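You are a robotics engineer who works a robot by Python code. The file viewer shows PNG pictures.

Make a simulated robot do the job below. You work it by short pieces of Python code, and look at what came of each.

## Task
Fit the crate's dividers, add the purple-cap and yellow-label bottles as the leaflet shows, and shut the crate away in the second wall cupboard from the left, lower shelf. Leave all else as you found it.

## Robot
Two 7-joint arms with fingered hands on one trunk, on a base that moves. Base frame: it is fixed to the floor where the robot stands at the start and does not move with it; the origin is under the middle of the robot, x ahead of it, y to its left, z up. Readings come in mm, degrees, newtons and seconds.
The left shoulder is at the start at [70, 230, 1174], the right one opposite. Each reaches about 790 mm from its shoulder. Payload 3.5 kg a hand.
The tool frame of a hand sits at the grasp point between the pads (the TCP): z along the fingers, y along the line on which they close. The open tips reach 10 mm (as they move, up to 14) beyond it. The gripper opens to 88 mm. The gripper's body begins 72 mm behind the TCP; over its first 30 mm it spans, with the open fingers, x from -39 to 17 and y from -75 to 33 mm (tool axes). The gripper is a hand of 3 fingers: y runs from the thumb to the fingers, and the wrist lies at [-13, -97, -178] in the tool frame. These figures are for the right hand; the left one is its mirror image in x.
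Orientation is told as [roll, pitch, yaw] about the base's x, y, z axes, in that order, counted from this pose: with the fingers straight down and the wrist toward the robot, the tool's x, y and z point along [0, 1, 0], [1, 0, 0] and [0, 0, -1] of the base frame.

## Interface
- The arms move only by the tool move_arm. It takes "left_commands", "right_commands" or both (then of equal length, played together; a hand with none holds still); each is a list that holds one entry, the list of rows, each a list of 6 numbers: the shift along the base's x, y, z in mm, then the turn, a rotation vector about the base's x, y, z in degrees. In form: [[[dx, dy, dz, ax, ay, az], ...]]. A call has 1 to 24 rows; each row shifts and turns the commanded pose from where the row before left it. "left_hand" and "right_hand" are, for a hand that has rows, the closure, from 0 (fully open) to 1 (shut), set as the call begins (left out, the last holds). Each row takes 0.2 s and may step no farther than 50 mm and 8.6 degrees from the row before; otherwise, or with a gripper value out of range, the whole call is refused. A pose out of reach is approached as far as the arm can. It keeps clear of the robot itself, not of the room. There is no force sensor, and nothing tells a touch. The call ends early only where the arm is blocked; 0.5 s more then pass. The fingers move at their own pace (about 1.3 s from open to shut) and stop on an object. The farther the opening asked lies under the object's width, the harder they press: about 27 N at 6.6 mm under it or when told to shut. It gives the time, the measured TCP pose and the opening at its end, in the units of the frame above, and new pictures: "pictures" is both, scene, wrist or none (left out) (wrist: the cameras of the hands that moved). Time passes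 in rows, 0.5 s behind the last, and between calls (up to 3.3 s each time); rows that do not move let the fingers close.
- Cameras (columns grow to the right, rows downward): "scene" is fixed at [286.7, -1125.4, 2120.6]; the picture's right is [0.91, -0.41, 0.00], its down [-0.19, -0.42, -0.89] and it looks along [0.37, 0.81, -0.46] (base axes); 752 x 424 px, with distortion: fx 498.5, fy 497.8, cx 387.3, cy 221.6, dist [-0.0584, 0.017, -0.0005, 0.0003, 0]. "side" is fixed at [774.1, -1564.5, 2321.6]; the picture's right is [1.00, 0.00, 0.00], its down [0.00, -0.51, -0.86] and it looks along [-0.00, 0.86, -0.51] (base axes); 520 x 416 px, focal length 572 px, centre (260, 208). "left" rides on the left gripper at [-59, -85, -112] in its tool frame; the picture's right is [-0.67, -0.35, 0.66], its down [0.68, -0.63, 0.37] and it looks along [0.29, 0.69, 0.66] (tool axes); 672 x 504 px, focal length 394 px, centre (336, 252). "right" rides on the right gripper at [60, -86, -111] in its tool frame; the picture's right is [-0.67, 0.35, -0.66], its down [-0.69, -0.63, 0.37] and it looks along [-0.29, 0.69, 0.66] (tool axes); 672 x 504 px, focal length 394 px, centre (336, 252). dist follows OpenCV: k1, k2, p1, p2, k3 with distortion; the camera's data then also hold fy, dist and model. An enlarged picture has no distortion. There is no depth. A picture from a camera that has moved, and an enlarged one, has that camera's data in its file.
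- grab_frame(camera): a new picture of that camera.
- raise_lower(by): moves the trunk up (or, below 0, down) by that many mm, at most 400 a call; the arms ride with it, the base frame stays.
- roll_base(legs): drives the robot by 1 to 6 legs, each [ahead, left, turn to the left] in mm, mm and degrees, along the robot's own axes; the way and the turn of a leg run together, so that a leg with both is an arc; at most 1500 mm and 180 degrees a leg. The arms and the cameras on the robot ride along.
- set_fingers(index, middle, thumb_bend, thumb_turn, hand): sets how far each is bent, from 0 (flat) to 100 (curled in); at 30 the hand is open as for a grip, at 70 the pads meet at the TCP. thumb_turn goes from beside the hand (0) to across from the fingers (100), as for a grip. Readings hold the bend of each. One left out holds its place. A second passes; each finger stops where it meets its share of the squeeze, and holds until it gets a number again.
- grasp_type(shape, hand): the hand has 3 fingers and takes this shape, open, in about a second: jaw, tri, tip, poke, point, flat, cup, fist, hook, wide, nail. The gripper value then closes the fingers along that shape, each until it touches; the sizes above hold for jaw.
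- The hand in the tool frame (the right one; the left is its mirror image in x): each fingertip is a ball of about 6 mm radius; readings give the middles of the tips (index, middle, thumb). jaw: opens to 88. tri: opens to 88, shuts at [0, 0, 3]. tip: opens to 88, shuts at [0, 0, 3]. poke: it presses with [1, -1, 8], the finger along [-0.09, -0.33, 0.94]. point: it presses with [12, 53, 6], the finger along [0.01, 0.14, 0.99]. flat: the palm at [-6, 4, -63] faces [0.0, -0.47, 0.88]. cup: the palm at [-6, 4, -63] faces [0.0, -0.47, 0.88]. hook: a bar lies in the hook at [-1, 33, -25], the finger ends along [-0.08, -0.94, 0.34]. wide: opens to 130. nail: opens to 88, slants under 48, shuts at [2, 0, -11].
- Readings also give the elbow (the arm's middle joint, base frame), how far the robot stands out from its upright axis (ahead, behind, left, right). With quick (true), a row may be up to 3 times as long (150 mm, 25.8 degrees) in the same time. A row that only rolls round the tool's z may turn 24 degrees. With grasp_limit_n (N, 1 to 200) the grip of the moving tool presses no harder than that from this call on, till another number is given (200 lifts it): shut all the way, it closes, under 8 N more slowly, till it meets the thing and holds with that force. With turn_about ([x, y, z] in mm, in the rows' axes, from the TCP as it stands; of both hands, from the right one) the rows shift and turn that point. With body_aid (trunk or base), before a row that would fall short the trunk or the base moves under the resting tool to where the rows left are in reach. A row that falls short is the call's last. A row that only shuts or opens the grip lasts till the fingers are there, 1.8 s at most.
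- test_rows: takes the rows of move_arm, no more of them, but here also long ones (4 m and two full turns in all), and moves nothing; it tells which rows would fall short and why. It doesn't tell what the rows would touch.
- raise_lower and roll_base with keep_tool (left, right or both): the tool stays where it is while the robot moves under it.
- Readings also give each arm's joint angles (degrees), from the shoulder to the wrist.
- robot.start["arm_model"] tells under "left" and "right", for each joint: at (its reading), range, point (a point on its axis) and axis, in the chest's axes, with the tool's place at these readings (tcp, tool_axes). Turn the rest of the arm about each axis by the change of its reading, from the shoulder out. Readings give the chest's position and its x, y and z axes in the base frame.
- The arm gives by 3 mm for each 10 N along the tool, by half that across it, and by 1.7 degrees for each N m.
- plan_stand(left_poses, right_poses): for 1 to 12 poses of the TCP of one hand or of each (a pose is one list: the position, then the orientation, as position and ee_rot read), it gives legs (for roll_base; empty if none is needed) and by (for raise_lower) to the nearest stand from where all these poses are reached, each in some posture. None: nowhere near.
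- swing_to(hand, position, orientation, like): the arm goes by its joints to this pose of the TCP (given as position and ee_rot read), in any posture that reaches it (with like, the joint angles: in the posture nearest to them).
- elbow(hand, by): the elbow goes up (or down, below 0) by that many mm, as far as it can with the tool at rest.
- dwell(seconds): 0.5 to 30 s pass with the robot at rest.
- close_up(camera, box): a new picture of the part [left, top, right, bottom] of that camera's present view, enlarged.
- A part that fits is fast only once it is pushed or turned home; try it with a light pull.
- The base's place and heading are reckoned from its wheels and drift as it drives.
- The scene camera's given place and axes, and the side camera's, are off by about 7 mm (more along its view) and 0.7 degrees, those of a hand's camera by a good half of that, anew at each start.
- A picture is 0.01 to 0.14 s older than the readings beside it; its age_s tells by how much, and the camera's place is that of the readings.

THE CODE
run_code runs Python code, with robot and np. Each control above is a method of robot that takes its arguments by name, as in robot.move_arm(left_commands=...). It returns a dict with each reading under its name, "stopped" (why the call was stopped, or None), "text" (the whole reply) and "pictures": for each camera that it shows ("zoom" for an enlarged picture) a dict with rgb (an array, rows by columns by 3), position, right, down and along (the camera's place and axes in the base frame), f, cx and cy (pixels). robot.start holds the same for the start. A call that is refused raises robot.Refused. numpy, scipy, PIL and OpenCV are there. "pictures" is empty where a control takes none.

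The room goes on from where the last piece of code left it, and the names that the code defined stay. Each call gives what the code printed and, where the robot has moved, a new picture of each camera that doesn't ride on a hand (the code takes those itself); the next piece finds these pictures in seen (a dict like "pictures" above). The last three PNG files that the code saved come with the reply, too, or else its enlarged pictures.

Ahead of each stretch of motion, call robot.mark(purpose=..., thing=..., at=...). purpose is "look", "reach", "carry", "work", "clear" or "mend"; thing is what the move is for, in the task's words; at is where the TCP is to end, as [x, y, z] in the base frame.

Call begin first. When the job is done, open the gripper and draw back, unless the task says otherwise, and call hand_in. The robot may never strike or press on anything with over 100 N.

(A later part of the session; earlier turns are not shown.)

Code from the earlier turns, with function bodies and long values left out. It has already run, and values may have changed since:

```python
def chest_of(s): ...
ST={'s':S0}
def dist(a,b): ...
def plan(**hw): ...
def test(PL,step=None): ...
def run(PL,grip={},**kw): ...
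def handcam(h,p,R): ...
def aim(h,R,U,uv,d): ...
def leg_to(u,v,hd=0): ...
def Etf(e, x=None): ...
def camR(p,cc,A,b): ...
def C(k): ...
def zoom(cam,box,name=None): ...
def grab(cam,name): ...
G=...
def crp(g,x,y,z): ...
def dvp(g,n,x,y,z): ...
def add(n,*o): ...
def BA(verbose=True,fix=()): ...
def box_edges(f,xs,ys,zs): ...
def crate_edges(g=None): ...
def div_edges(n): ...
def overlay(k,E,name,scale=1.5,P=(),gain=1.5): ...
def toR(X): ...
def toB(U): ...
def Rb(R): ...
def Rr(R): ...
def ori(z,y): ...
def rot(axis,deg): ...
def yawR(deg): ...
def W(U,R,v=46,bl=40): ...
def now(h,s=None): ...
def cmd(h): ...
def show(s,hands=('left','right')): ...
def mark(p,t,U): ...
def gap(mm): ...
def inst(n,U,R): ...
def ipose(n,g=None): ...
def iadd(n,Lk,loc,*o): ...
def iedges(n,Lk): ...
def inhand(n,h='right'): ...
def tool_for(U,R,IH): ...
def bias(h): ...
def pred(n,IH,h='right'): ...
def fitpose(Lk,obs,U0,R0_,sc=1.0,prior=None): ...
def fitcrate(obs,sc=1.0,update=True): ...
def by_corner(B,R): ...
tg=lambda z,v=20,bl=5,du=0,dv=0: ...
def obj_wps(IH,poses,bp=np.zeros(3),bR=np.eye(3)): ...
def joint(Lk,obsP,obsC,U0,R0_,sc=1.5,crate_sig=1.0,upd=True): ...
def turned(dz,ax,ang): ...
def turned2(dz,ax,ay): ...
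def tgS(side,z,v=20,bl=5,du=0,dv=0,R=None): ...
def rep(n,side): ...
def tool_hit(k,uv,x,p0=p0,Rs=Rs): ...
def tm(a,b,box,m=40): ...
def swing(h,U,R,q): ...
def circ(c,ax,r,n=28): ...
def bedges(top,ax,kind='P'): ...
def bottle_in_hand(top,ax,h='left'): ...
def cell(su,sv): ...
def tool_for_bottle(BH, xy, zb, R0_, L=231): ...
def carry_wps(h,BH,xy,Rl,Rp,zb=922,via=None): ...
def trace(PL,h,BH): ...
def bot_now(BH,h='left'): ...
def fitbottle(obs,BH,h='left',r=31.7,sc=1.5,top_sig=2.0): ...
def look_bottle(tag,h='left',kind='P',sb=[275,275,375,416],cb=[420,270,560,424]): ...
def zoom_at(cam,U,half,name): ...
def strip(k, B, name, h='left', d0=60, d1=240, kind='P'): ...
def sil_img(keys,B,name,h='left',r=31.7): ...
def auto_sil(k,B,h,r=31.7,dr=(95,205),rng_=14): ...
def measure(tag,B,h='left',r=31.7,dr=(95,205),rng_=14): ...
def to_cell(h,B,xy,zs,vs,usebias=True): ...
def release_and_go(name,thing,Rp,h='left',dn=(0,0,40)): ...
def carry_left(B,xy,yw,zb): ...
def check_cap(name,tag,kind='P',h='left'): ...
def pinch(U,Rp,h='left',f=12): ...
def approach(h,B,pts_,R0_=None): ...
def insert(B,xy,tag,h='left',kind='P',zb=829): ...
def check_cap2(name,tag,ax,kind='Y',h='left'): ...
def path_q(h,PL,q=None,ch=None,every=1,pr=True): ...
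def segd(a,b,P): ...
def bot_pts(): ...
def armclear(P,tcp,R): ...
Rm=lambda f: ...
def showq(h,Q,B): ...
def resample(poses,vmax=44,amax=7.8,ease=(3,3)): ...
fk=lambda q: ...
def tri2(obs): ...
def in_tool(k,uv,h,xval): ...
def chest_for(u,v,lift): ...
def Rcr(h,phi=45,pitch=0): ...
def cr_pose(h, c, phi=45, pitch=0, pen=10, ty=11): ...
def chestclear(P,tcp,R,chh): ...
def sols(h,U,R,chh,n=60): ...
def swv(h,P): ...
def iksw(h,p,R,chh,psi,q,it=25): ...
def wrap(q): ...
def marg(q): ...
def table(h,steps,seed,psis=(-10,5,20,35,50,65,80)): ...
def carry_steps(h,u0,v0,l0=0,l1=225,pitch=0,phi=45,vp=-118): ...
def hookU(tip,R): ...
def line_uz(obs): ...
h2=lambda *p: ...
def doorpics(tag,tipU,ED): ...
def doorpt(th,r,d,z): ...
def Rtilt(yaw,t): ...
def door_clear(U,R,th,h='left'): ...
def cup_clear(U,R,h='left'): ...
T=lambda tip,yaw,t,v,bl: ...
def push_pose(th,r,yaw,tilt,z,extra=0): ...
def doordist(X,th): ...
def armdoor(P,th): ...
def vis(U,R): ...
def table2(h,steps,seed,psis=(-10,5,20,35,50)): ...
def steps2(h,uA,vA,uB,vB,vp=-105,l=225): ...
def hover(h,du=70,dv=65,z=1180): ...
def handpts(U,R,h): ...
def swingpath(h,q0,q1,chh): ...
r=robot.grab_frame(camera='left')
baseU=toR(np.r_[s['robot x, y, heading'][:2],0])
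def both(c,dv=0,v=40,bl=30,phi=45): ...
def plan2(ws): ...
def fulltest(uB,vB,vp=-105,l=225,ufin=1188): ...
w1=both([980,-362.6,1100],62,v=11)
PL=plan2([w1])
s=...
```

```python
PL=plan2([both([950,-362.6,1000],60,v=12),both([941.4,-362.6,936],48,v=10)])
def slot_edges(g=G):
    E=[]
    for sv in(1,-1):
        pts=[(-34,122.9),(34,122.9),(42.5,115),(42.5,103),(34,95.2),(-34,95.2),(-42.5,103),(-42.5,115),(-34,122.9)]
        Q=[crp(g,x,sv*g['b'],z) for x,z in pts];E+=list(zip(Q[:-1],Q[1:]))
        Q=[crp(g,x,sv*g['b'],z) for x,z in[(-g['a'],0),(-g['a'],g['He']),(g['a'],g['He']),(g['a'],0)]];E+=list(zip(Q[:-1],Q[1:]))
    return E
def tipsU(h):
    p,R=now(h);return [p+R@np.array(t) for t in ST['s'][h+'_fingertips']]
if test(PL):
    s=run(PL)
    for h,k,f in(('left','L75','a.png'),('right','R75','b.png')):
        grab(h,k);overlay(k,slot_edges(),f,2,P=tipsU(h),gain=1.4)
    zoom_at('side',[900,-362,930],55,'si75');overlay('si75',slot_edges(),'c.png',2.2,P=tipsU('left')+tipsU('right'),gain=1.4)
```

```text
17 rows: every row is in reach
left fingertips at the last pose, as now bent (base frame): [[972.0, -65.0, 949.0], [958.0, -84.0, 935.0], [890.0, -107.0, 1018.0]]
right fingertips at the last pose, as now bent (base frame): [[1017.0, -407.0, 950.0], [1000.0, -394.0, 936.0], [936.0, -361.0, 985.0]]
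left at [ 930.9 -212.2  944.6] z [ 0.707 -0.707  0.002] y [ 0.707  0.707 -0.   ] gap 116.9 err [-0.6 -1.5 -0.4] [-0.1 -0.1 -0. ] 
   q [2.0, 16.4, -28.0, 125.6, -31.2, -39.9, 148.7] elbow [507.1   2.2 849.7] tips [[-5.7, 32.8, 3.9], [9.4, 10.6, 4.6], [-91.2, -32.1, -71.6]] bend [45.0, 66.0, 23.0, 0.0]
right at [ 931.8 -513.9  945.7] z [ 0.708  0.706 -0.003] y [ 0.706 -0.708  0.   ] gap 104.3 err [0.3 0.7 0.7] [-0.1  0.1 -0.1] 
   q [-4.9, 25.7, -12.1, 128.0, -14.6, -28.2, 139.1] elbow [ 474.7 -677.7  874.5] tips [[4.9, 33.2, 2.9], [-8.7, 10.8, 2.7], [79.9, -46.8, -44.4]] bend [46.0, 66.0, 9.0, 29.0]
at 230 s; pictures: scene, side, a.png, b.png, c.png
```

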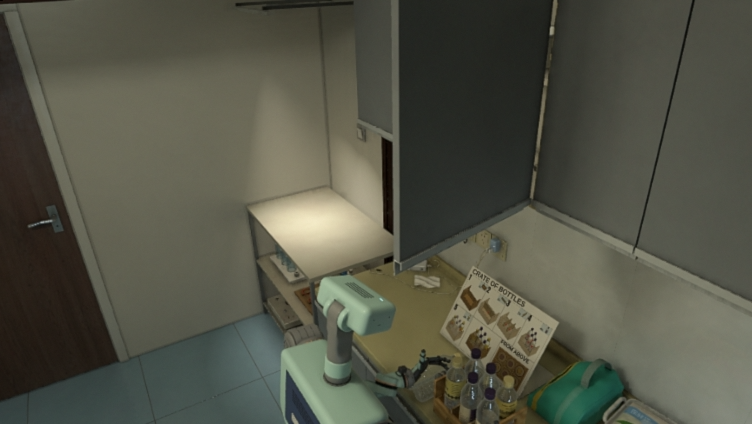

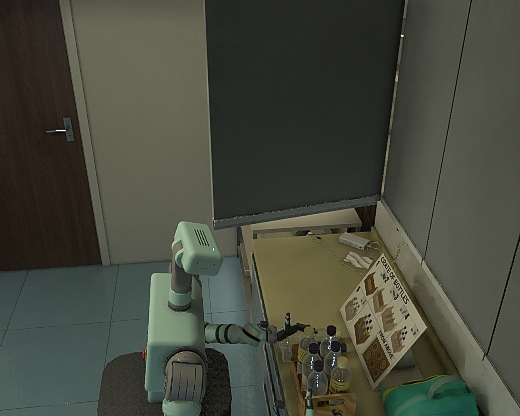

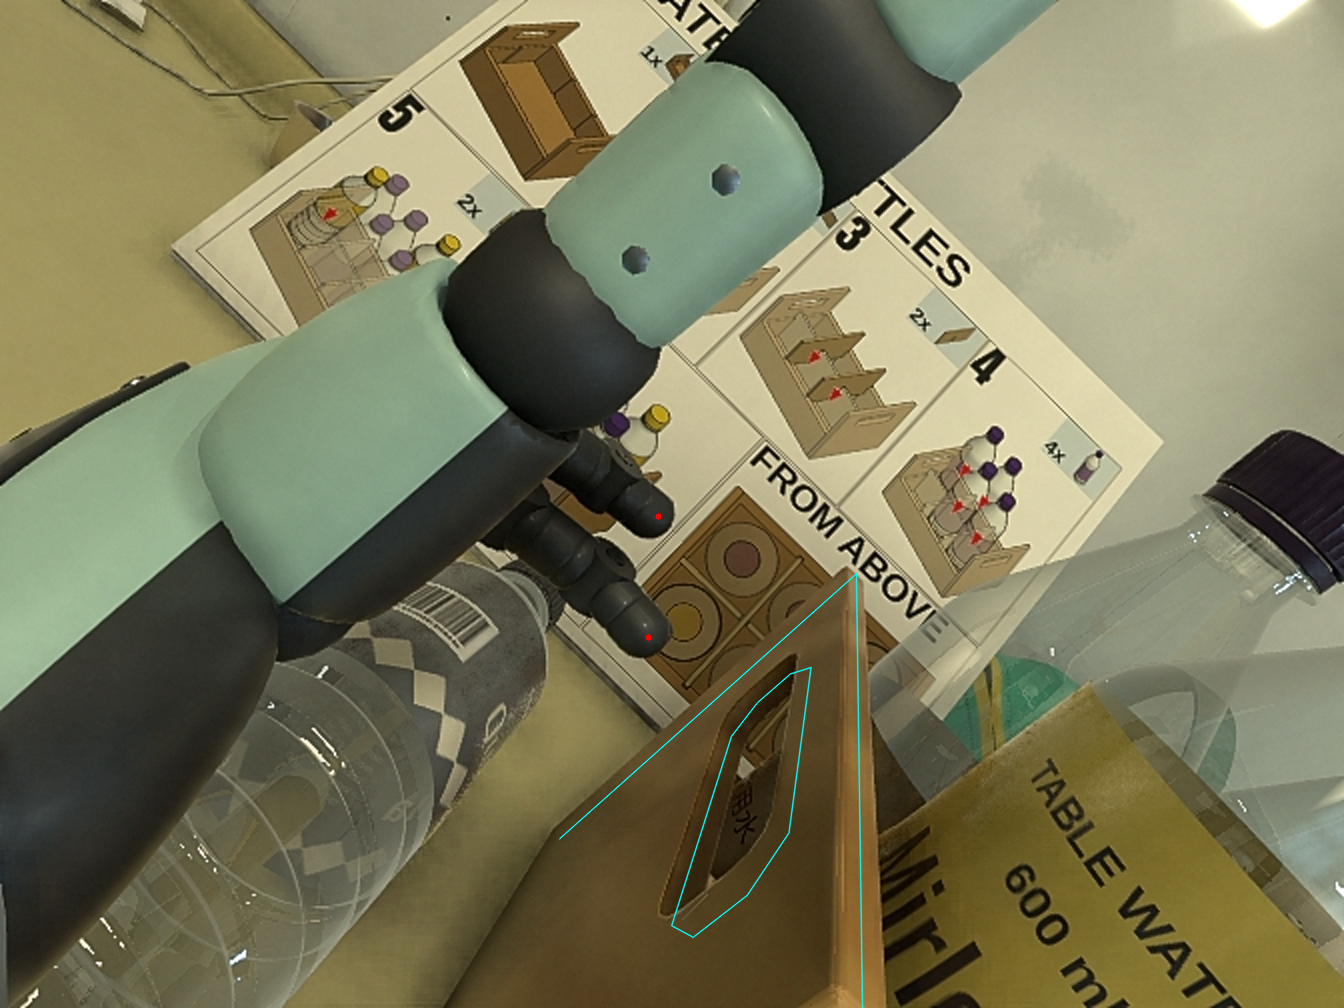

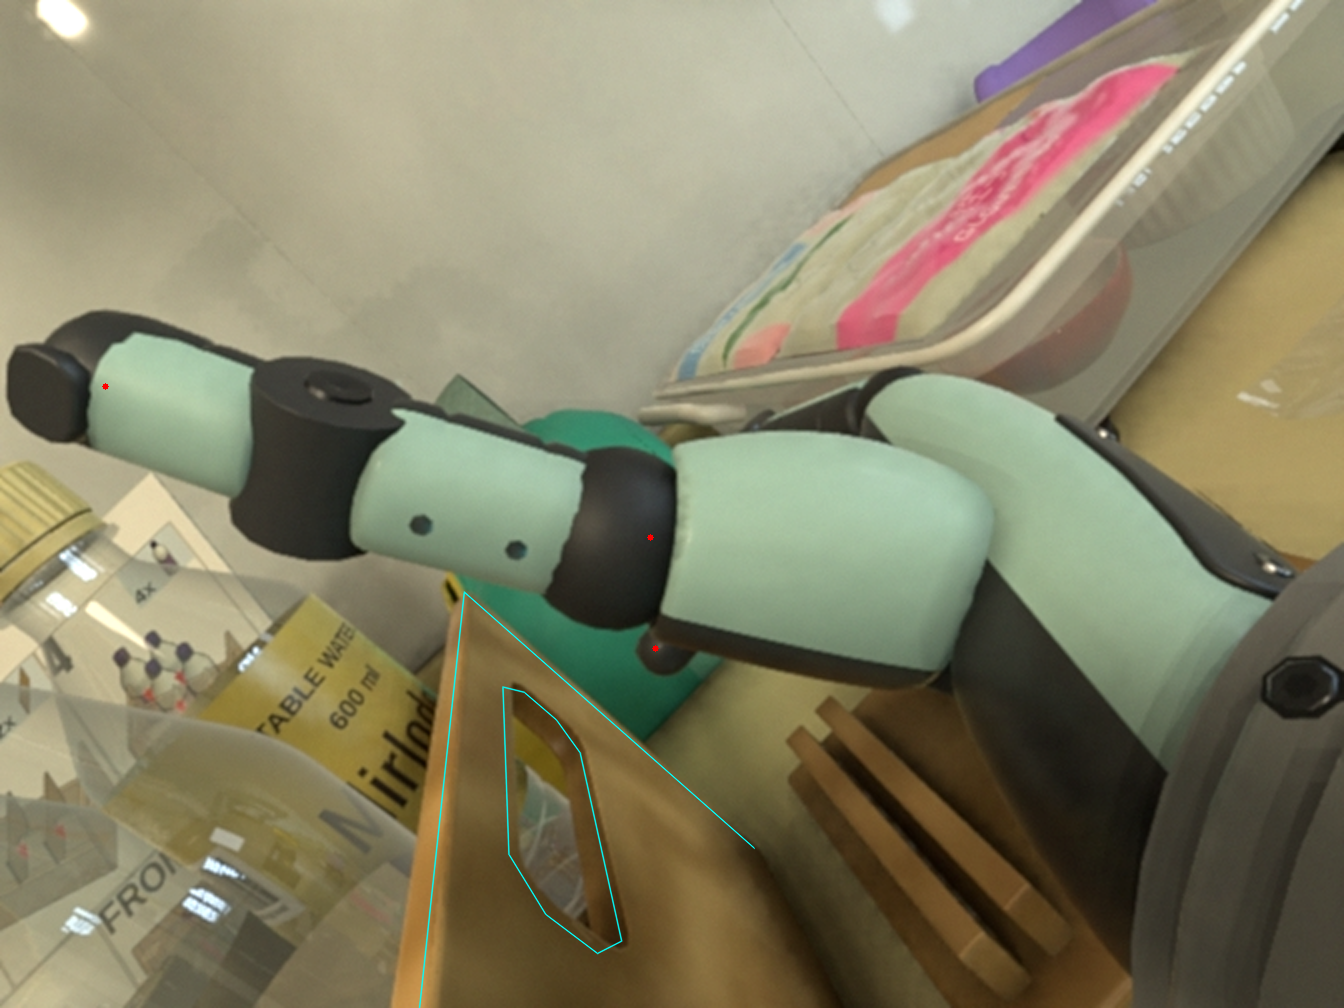

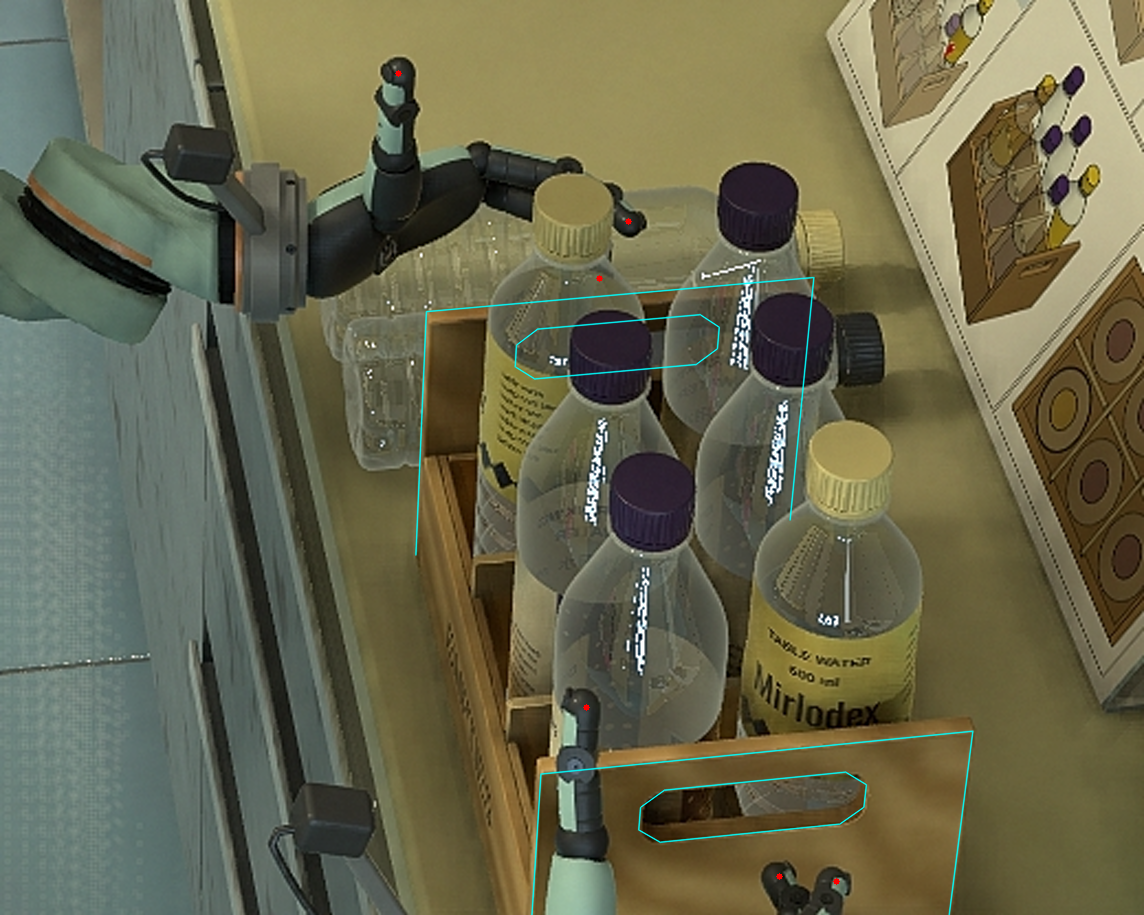

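```python
PL=plan2([both([941.4,-362.6,935.5],16,v=10,bl=5),both([941.4,-362.6,935.5],3.5,v=5)])
def cratepics(tag,c=[900,-362,930],g=G,half=55):
    for h,k,f in(('left','L'+tag,'a.png'),('right','R'+tag,'b.png')):
        grab(h,k);overlay(k,slot_edges(g),f,2,P=tipsU(h),gain=1.4)
    zoom_at('side',c,half,'si'+tag);overlay('si'+tag,slot_edges(g),'c.png',2.2,P=tipsU('left')+tipsU('right'),gain=1.4)
if test(PL):
    s=run(PL);print(tipsU('left'),tipsU('right'));cratepics('76')
```

```text
7 rows: every row is in reach
left fingertips at the last pose, as now bent (base frame): [[978.0, -110.0, 948.0], [964.0, -128.0, 934.0], [878.0, -115.0, 1035.0]]
right fingertips at the last pose, as now bent (base frame): [[1012.0, -363.0, 950.0], [994.0, -349.0, 936.0], [919.0, -352.0, 1025.0]]
left at [ 930.2 -255.9  943.3] z [ 0.707 -0.707 -0.002] y [0.707 0.707 0.   ] gap 117.9 err [-1.3 -0.7 -1.2] [ 0.1  0.1 -0. ] 
   q [3.0, 8.4, -32.0, 122.2, -37.1, -40.9, 147.1] elbow [509.8 -41.9 845.4] tips [[-5.3, 33.7, 4.6], [9.4, 10.6, 4.6], [-90.6, -32.9, -72.0]] bend [45.0, 66.0, 17.0, 1.0]
right at [ 931.4 -469.3  945.2] z [ 0.708  0.706 -0.003] y [ 0.706 -0.708  0.   ] gap 114.6 err [-0.1  0.7  0.7] [-0.1  0.1 -0.1] 
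   q [-3.0, 18.8, -17.4, 127.9, -19.2, -32.0, 137.4] elbow [ 481.  -640.6  860.3] tips [[4.9, 33.2, 2.9], [-8.7, 10.8, 2.7], [89.7, -33.9, -68.0]] bend [46.0, 66.0, 18.0, 3.0]
[array([ 957.3, -235.3,  948.6]), array([ 941. , -251.6,  933.9]), array([ 856.2, -228.3, 1034. ])] [array([ 956.9, -490.8,  950.1]), array([ 940.9, -475.1,  936.5]), array([ 859.5, -493.1, 1035.1])]
at 232 s; pictures: scene, side, a.png, b.png, c.png
```

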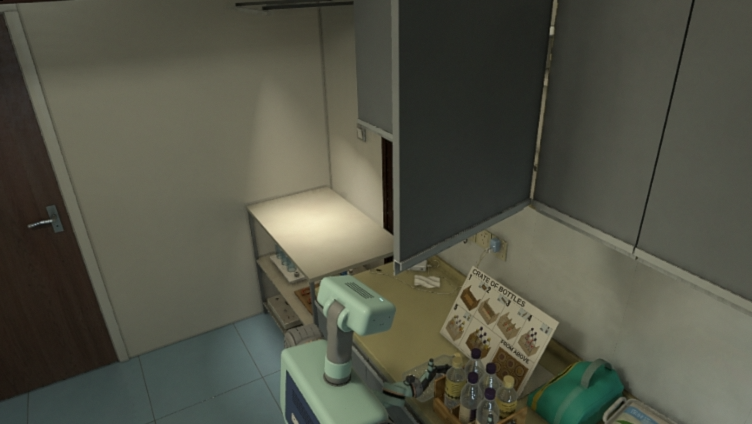

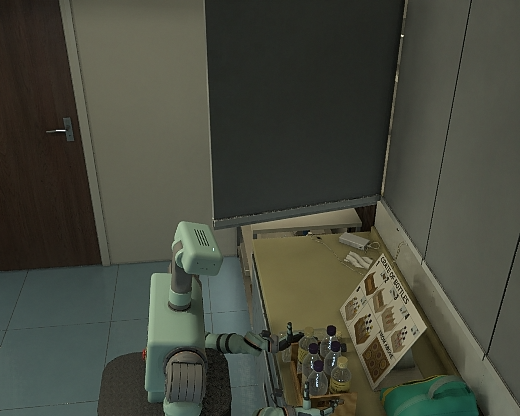

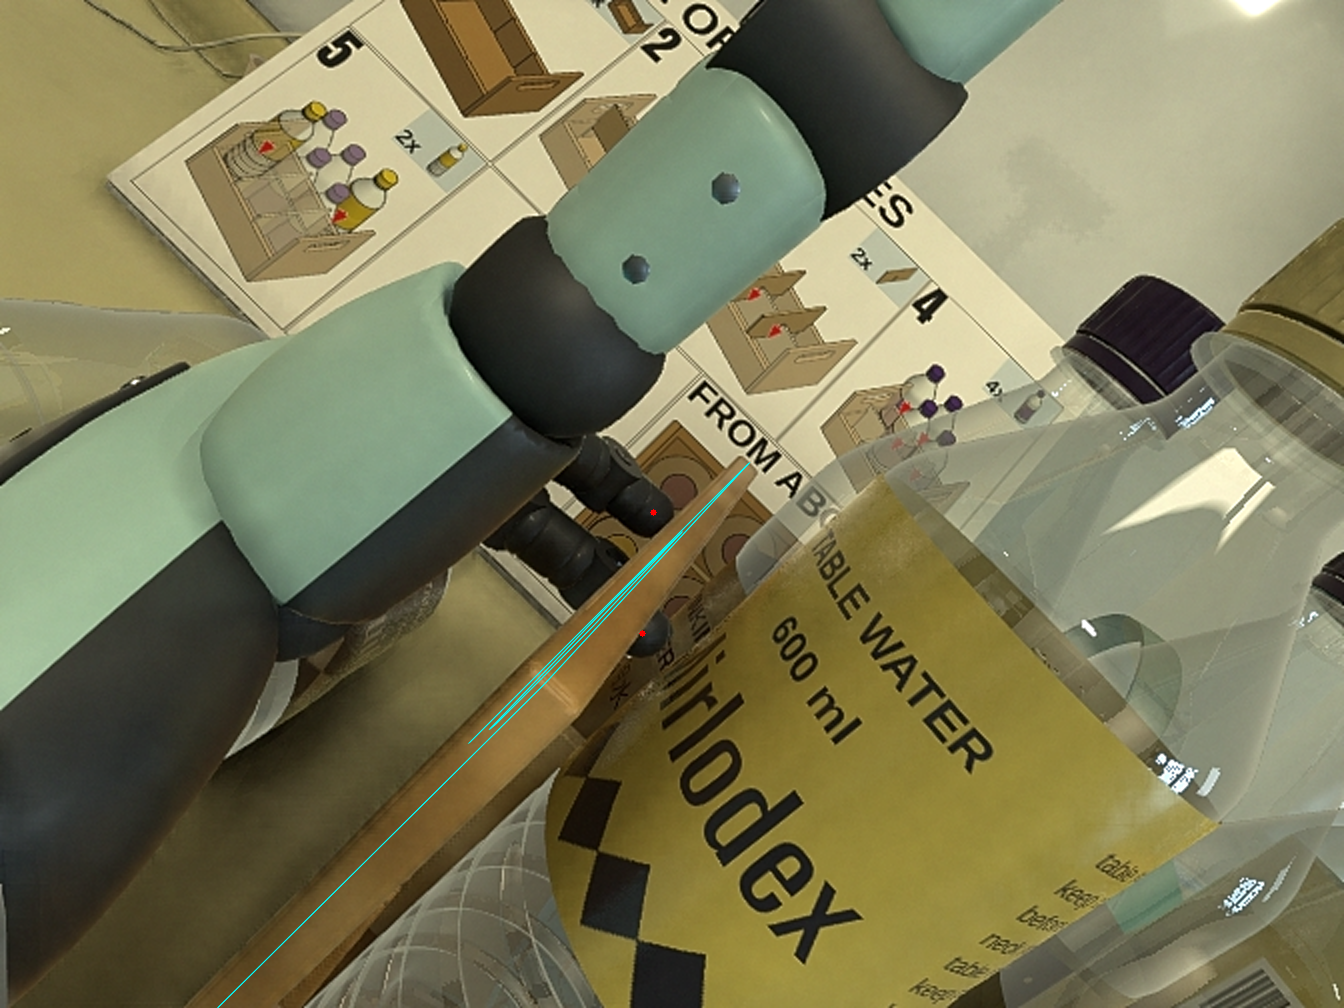

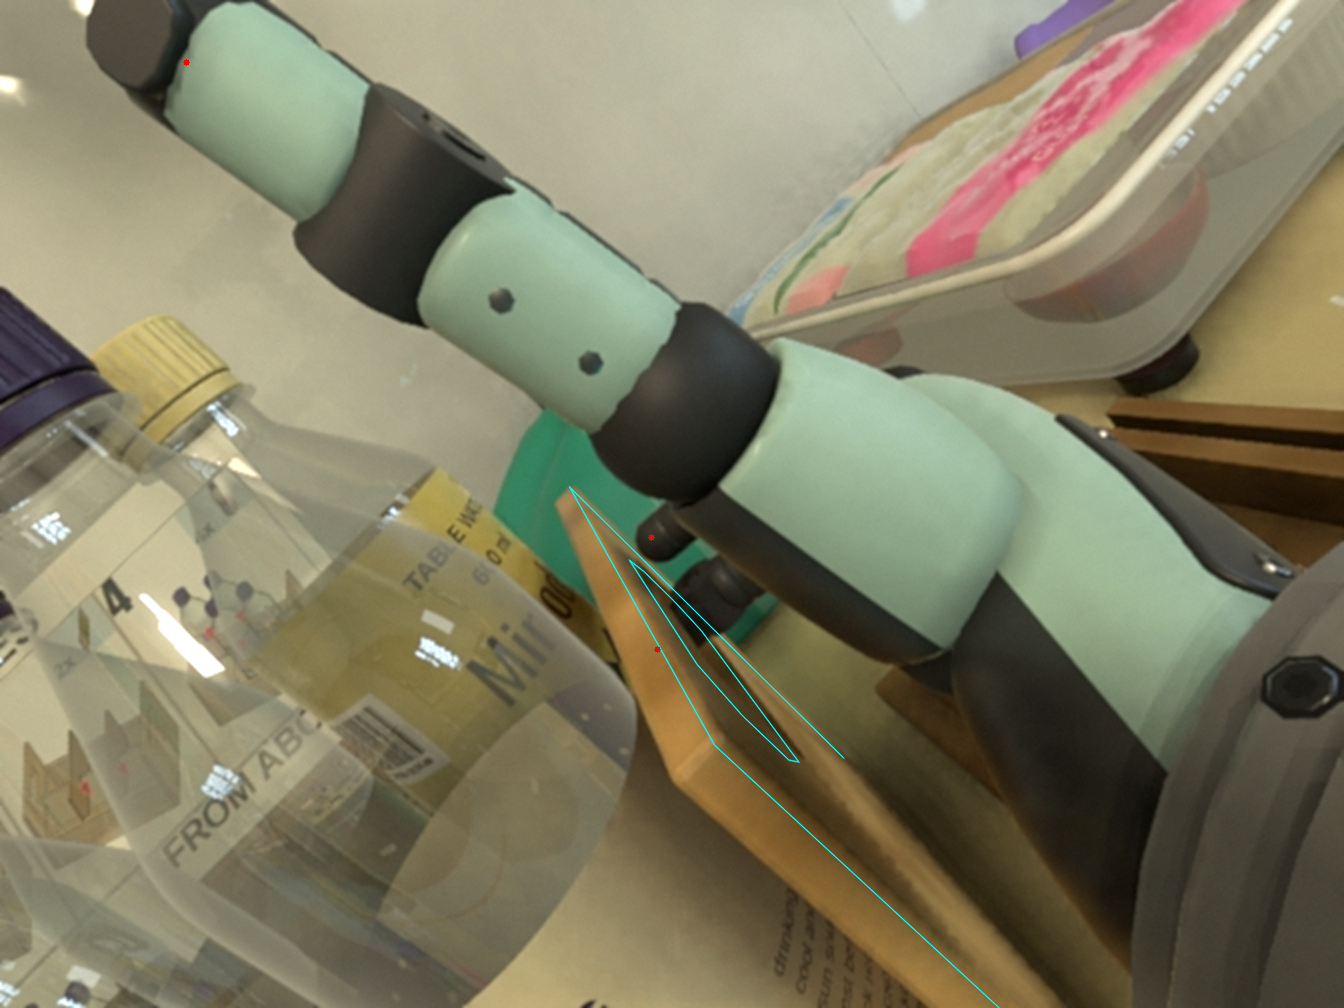

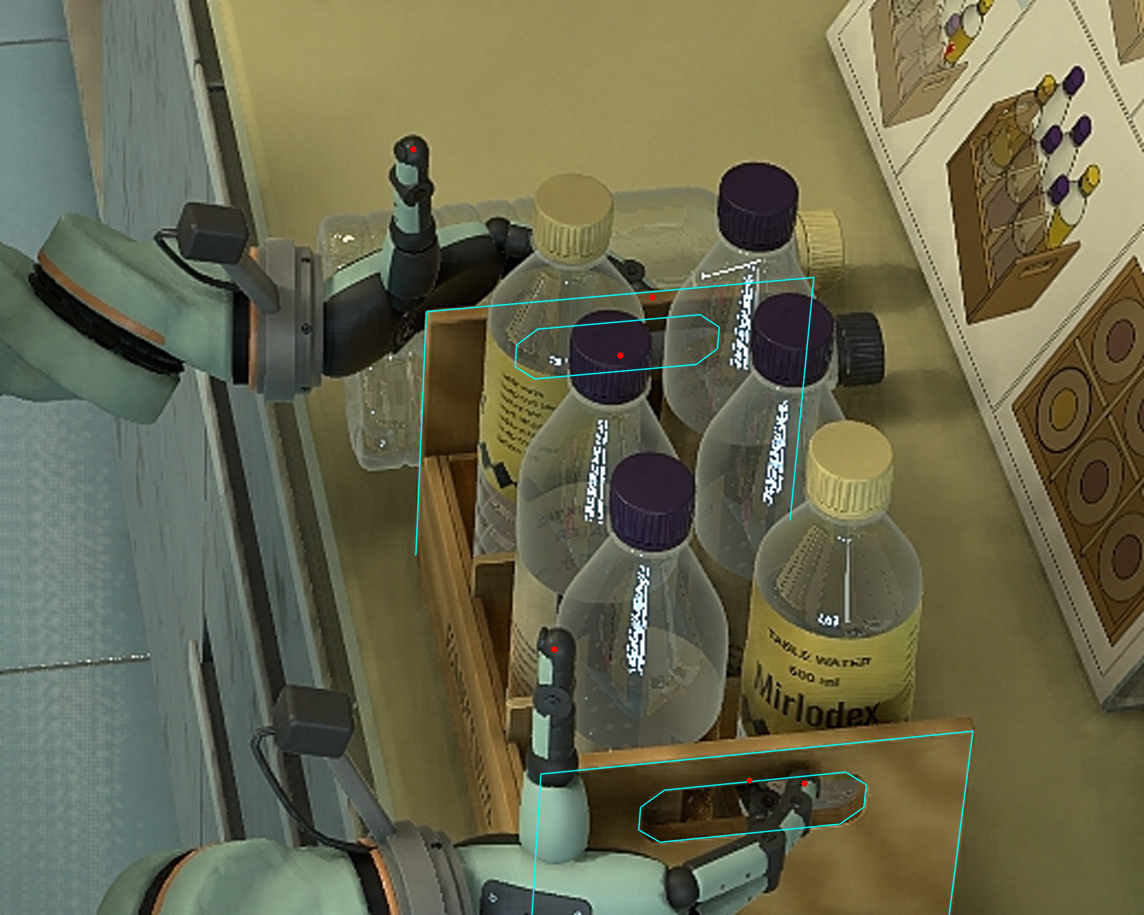

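```python
mark('carry','crate',cr_pose('right',[1188,-105,1670])[0])
PL=plan2([both([941.4,-362.2,942],2.5,v=3.5,bl=1),both([941.4,-362.2,951],-0.3,v=4.5)])
if test(PL):
    s=run(PL);print(tipsU('left'),tipsU('right'))
    g=dict(G);g['z0']=G['z0']+12;cratepics('77',g=g)
```

```text
6 rows: every row is in reach
left fingertips at the last pose, as now bent (base frame): [[979.0, -112.0, 964.0], [964.0, -131.0, 950.0], [878.0, -119.0, 1050.0]]
right fingertips at the last pose, as now bent (base frame): [[1011.0, -359.0, 965.0], [994.0, -345.0, 951.0], [916.0, -375.0, 1050.0]]
left at [ 930.5 -257.6  958.2] z [ 0.707 -0.707 -0.002] y [ 0.707  0.707 -0.002] gap 117.6 err [-1.   1.  -1.8] [ 0.   0.1 -0. ] 
   q [4.6, 8.6, -32.7, 124.5, -33.5, -45.1, 145.7] elbow [518.2 -42.2 845.5] tips [[-3.7, 31.7, 4.9], [8.5, 9.6, 3.5], [-90.6, -32.9, -72.0]] bend [46.0, 66.0, 16.0, 2.0]
right at [ 930.8 -466.4  959.7] z [ 0.71   0.705 -0.005] y [ 0.705 -0.71   0.   ] gap 118.2 err [-0.7 -0.6 -0.3] [-0.2  0.2 -0.2] 
   q [-1.9, 19.4, -17.7, 130.7, -16.1, -36.2, 136.7] elbow [ 490.7 -643.   858.9] tips [[4.8, 34.4, 3.0], [-8.5, 9.6, 3.1], [90.0, -33.3, -73.1]] bend [44.0, 66.0, 17.0, 1.0]
[array([ 956.4, -238.7,  961.8]), array([ 939.7, -253.3,  949.7]), array([ 856.6, -230. , 1049. ])] [array([ 957.2, -488.7,  964.5]), array([ 939.8, -471.1,  951.2]), array([ 855.8, -494. , 1050.1])]
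at 236 s; pictures: scene, side, a.png, b.png, c.png
```

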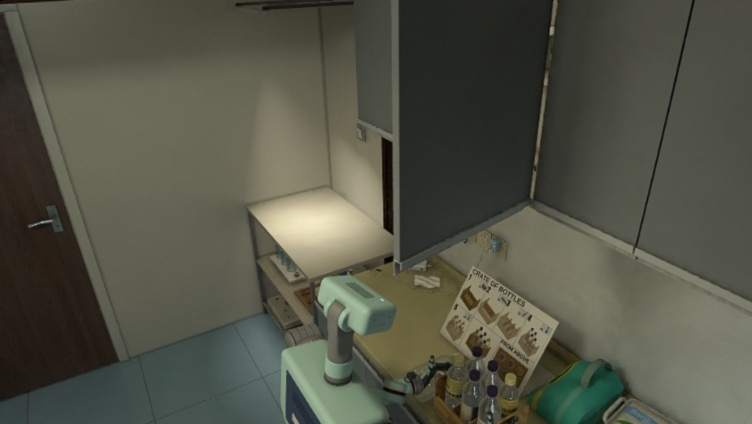

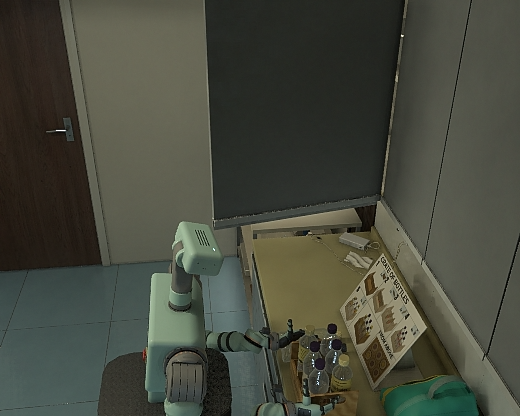

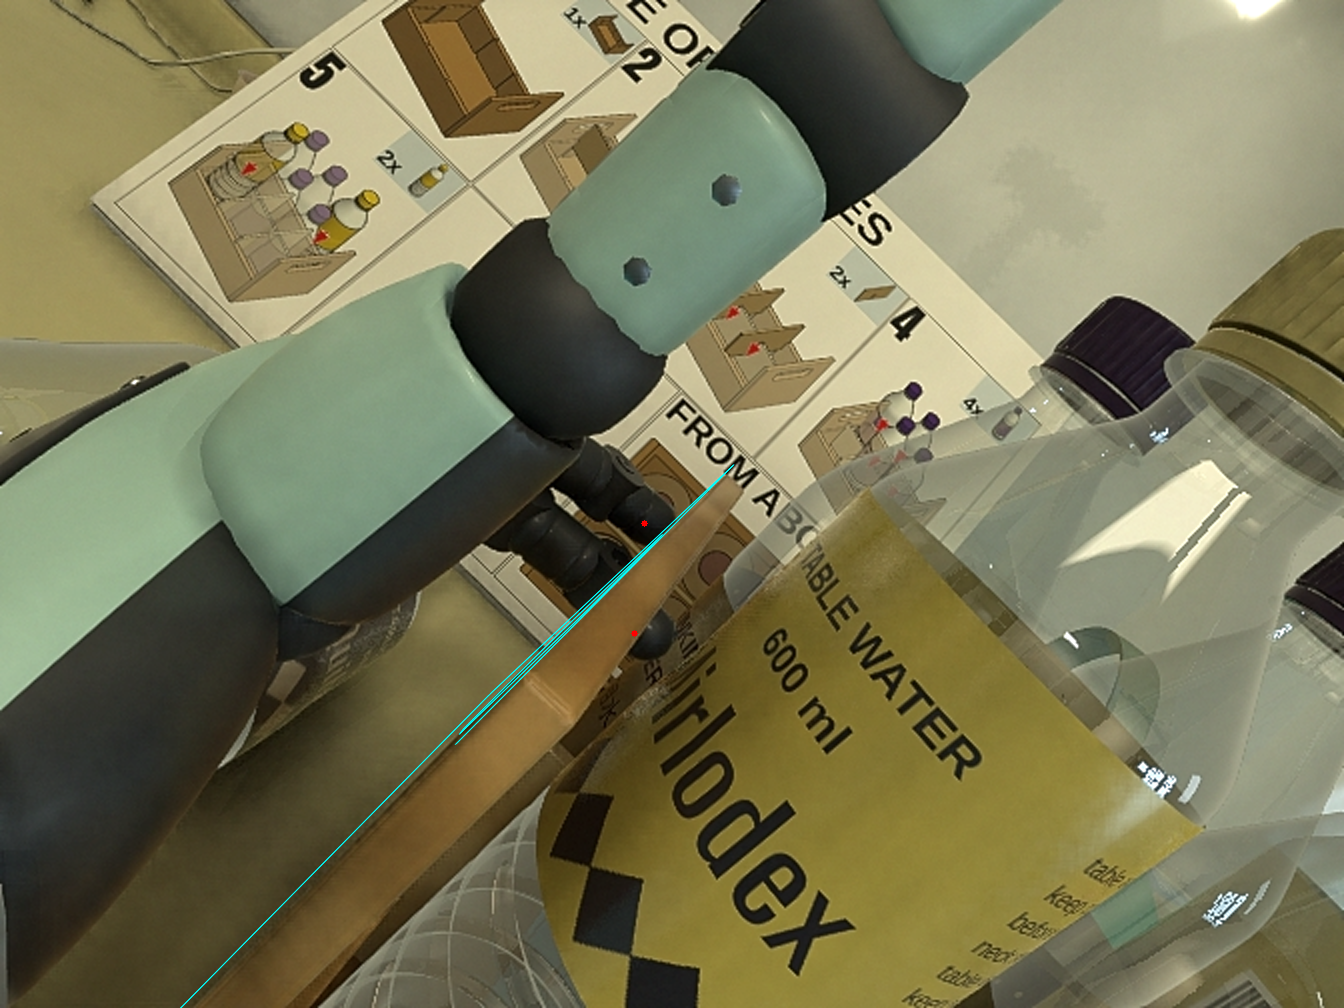

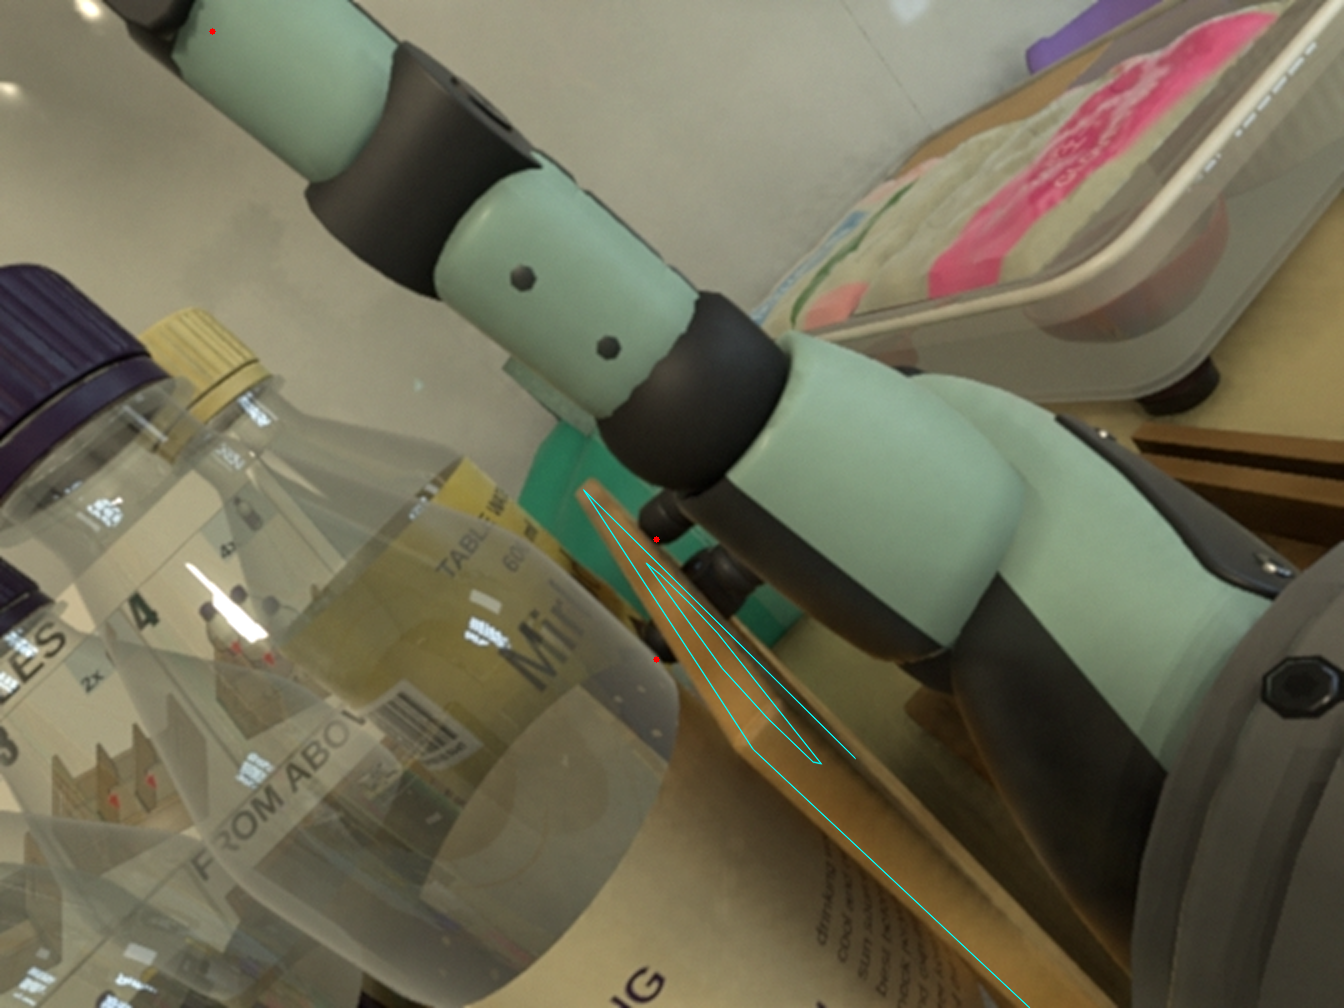

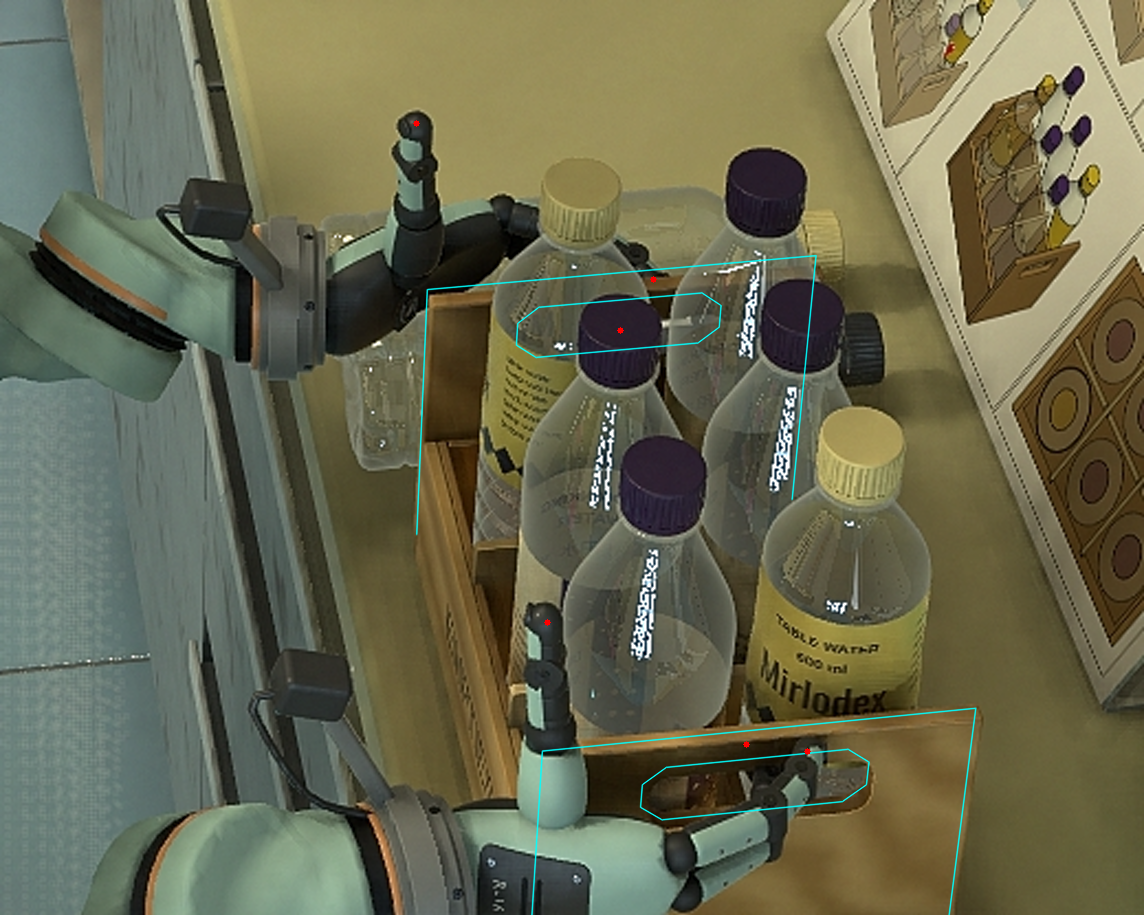

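```python
zoom('left',[270,215,390,345],'L78');overlay('L78',[],'a.png',1.6,gain=2.2)
zoom('right',[280,225,400,355],'R78');overlay('R78',[],'b.png',1.6,gain=2.2)
zoom_at('side',[945,-484,950],13,'si78');overlay('si78',[],'c.png',2,gain=2.0)
```

```text
at 242 s; pictures: a.png, b.png, c.png
```

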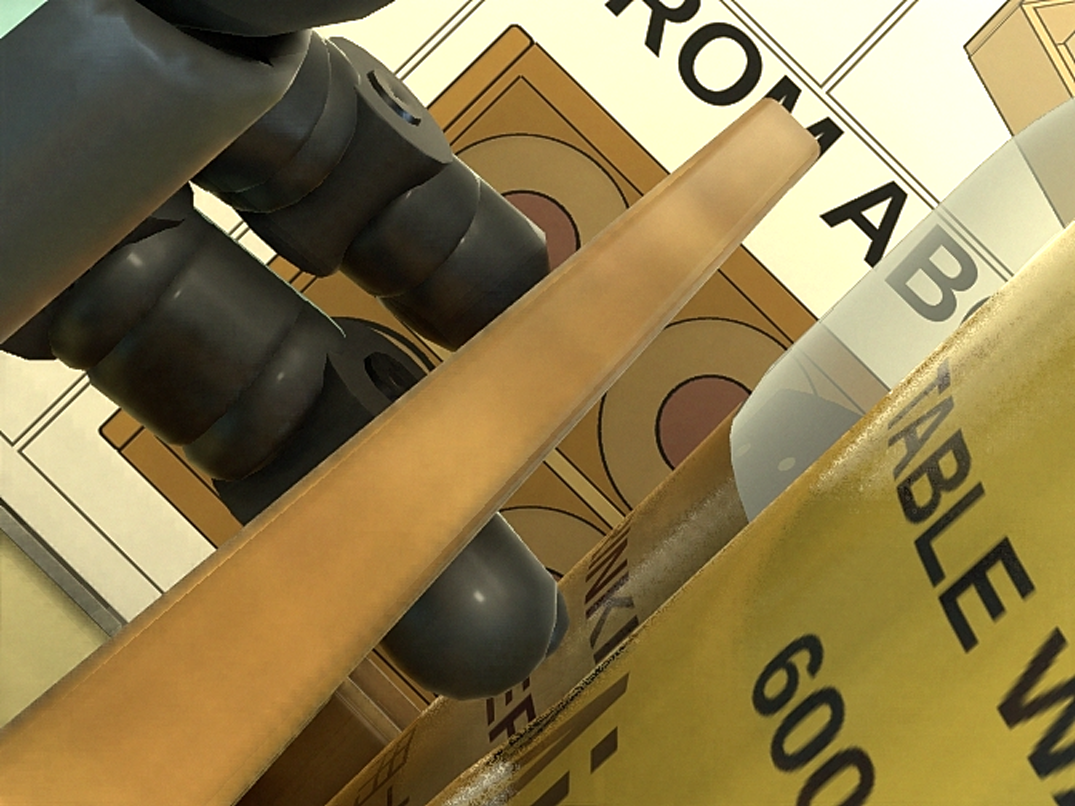

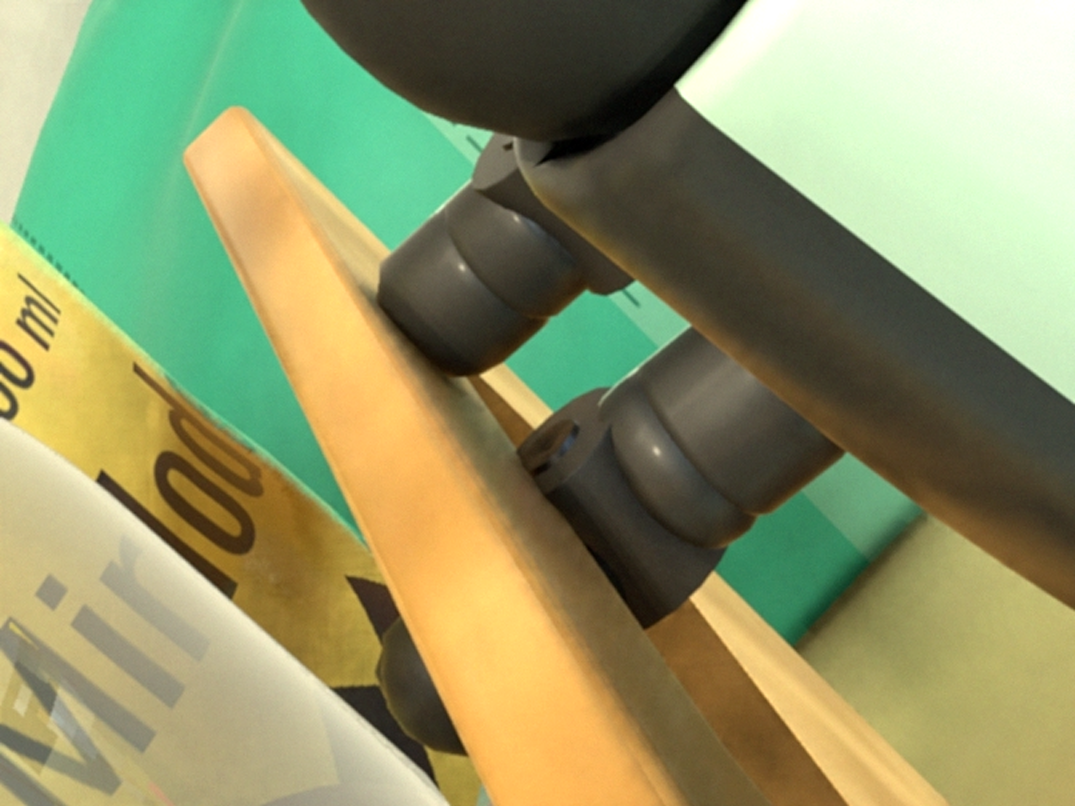

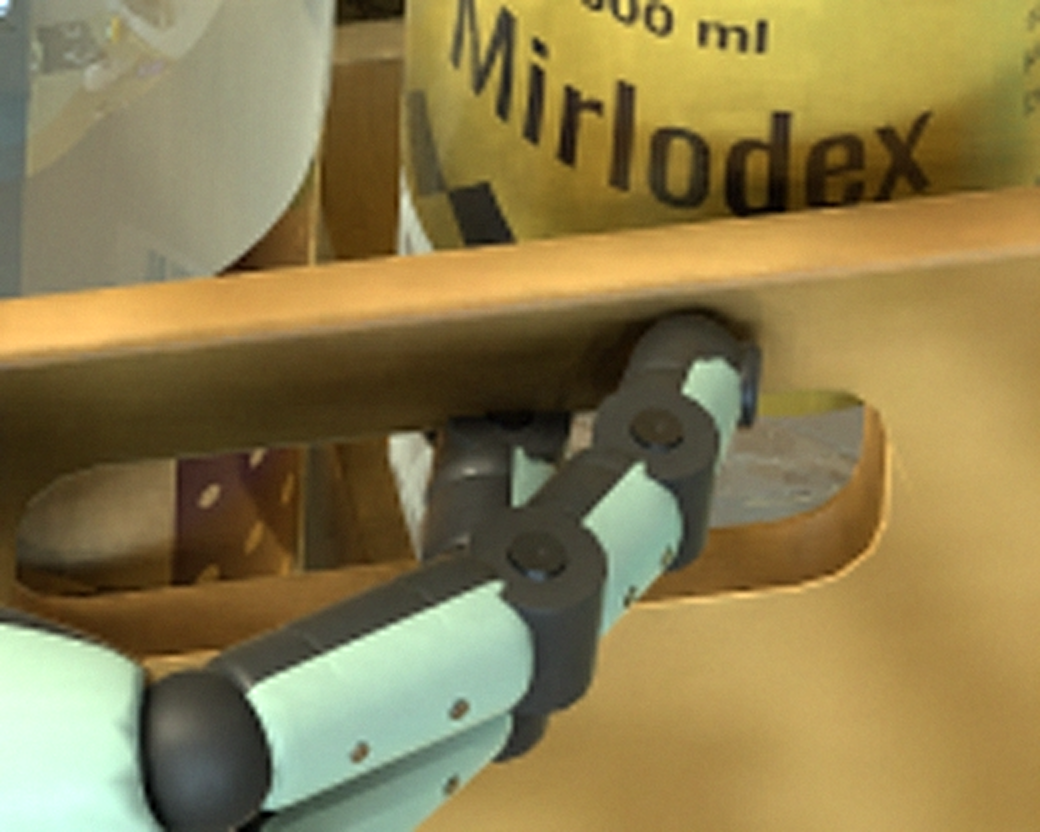

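```python
DV=-0.3
PL=plan2([both([946,-363,985],DV,v=12,bl=15),both([985,-372,1085],DV,v=24,bl=40),both([1015,-395,1190],DV,v=26,bl=40),both([1012,-405,1262],DV,v=20,bl=15),both([1010,-408,1285],DV,v=10)])
def gripstate():
    L,Rr_=tipsU('left'),tipsU('right');print('mid L',L[1],'mid R',Rr_[1],'span',(L[1]-Rr_[1]),'idx span',(L[0]-Rr_[0])[1].round(1))
if test(PL):
    s=run(PL);gripstate()
    g=dict(G);g.update(cu=1010,cv=-408,z0=1285-117.5);cratepics('79',c=[960,-408,1280],g=g,half=65)
```

```text
19 rows: every row is in reach
left fingertips at the last pose, as now bent (base frame): [[1051.0, -150.0, 1299.0], [1035.0, -168.0, 1285.0], [952.0, -155.0, 1384.0]]
right fingertips at the last pose, as now bent (base frame): [[1087.0, -396.0, 1296.0], [1066.0, -378.0, 1284.0], [986.0, -414.0, 1385.0]]
left at [1000.5 -304.5 1293.7] z [ 0.707 -0.707 -0.003] y [ 0.707  0.707 -0.002] gap 117.5 err [ 0.4 -0.2 -0.3] [ 0.1  0.2 -0. ] 
   q [68.5, -0.3, -12.8, 119.8, 19.7, -110.1, 144.7] elbow [ 789.1 -142.6 1015.1] tips [[-5.9, 34.5, 2.2], [8.5, 8.6, 2.4], [-92.1, -34.5, -71.9]] bend [44.0, 69.0, 15.0, 2.0]
right at [1001.1 -512.4 1293.3] z [ 0.708  0.706 -0.003] y [ 0.706 -0.708 -0.002] gap 117.8 err [ 1.  -0.8 -0.7] [-0.1  0.2 -0.1] 
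   q [56.7, 36.1, 5.3, 129.7, 54.7, -103.4, 147.0] elbow [ 767.5 -682.2 1025.3] tips [[4.9, 33.0, 3.6], [-9.1, 8.5, 5.2], [91.0, -34.1, -72.4]] bend [45.0, 67.0, 14.0, 2.0]
mid L [1008.2 -300.2 1285.2] mid R [1010.8 -514.8 1284.2] span [ -2.6 214.6   1. ] idx span 251.5
at 248 s; pictures: scene, side, a.png, b.png, c.png
```

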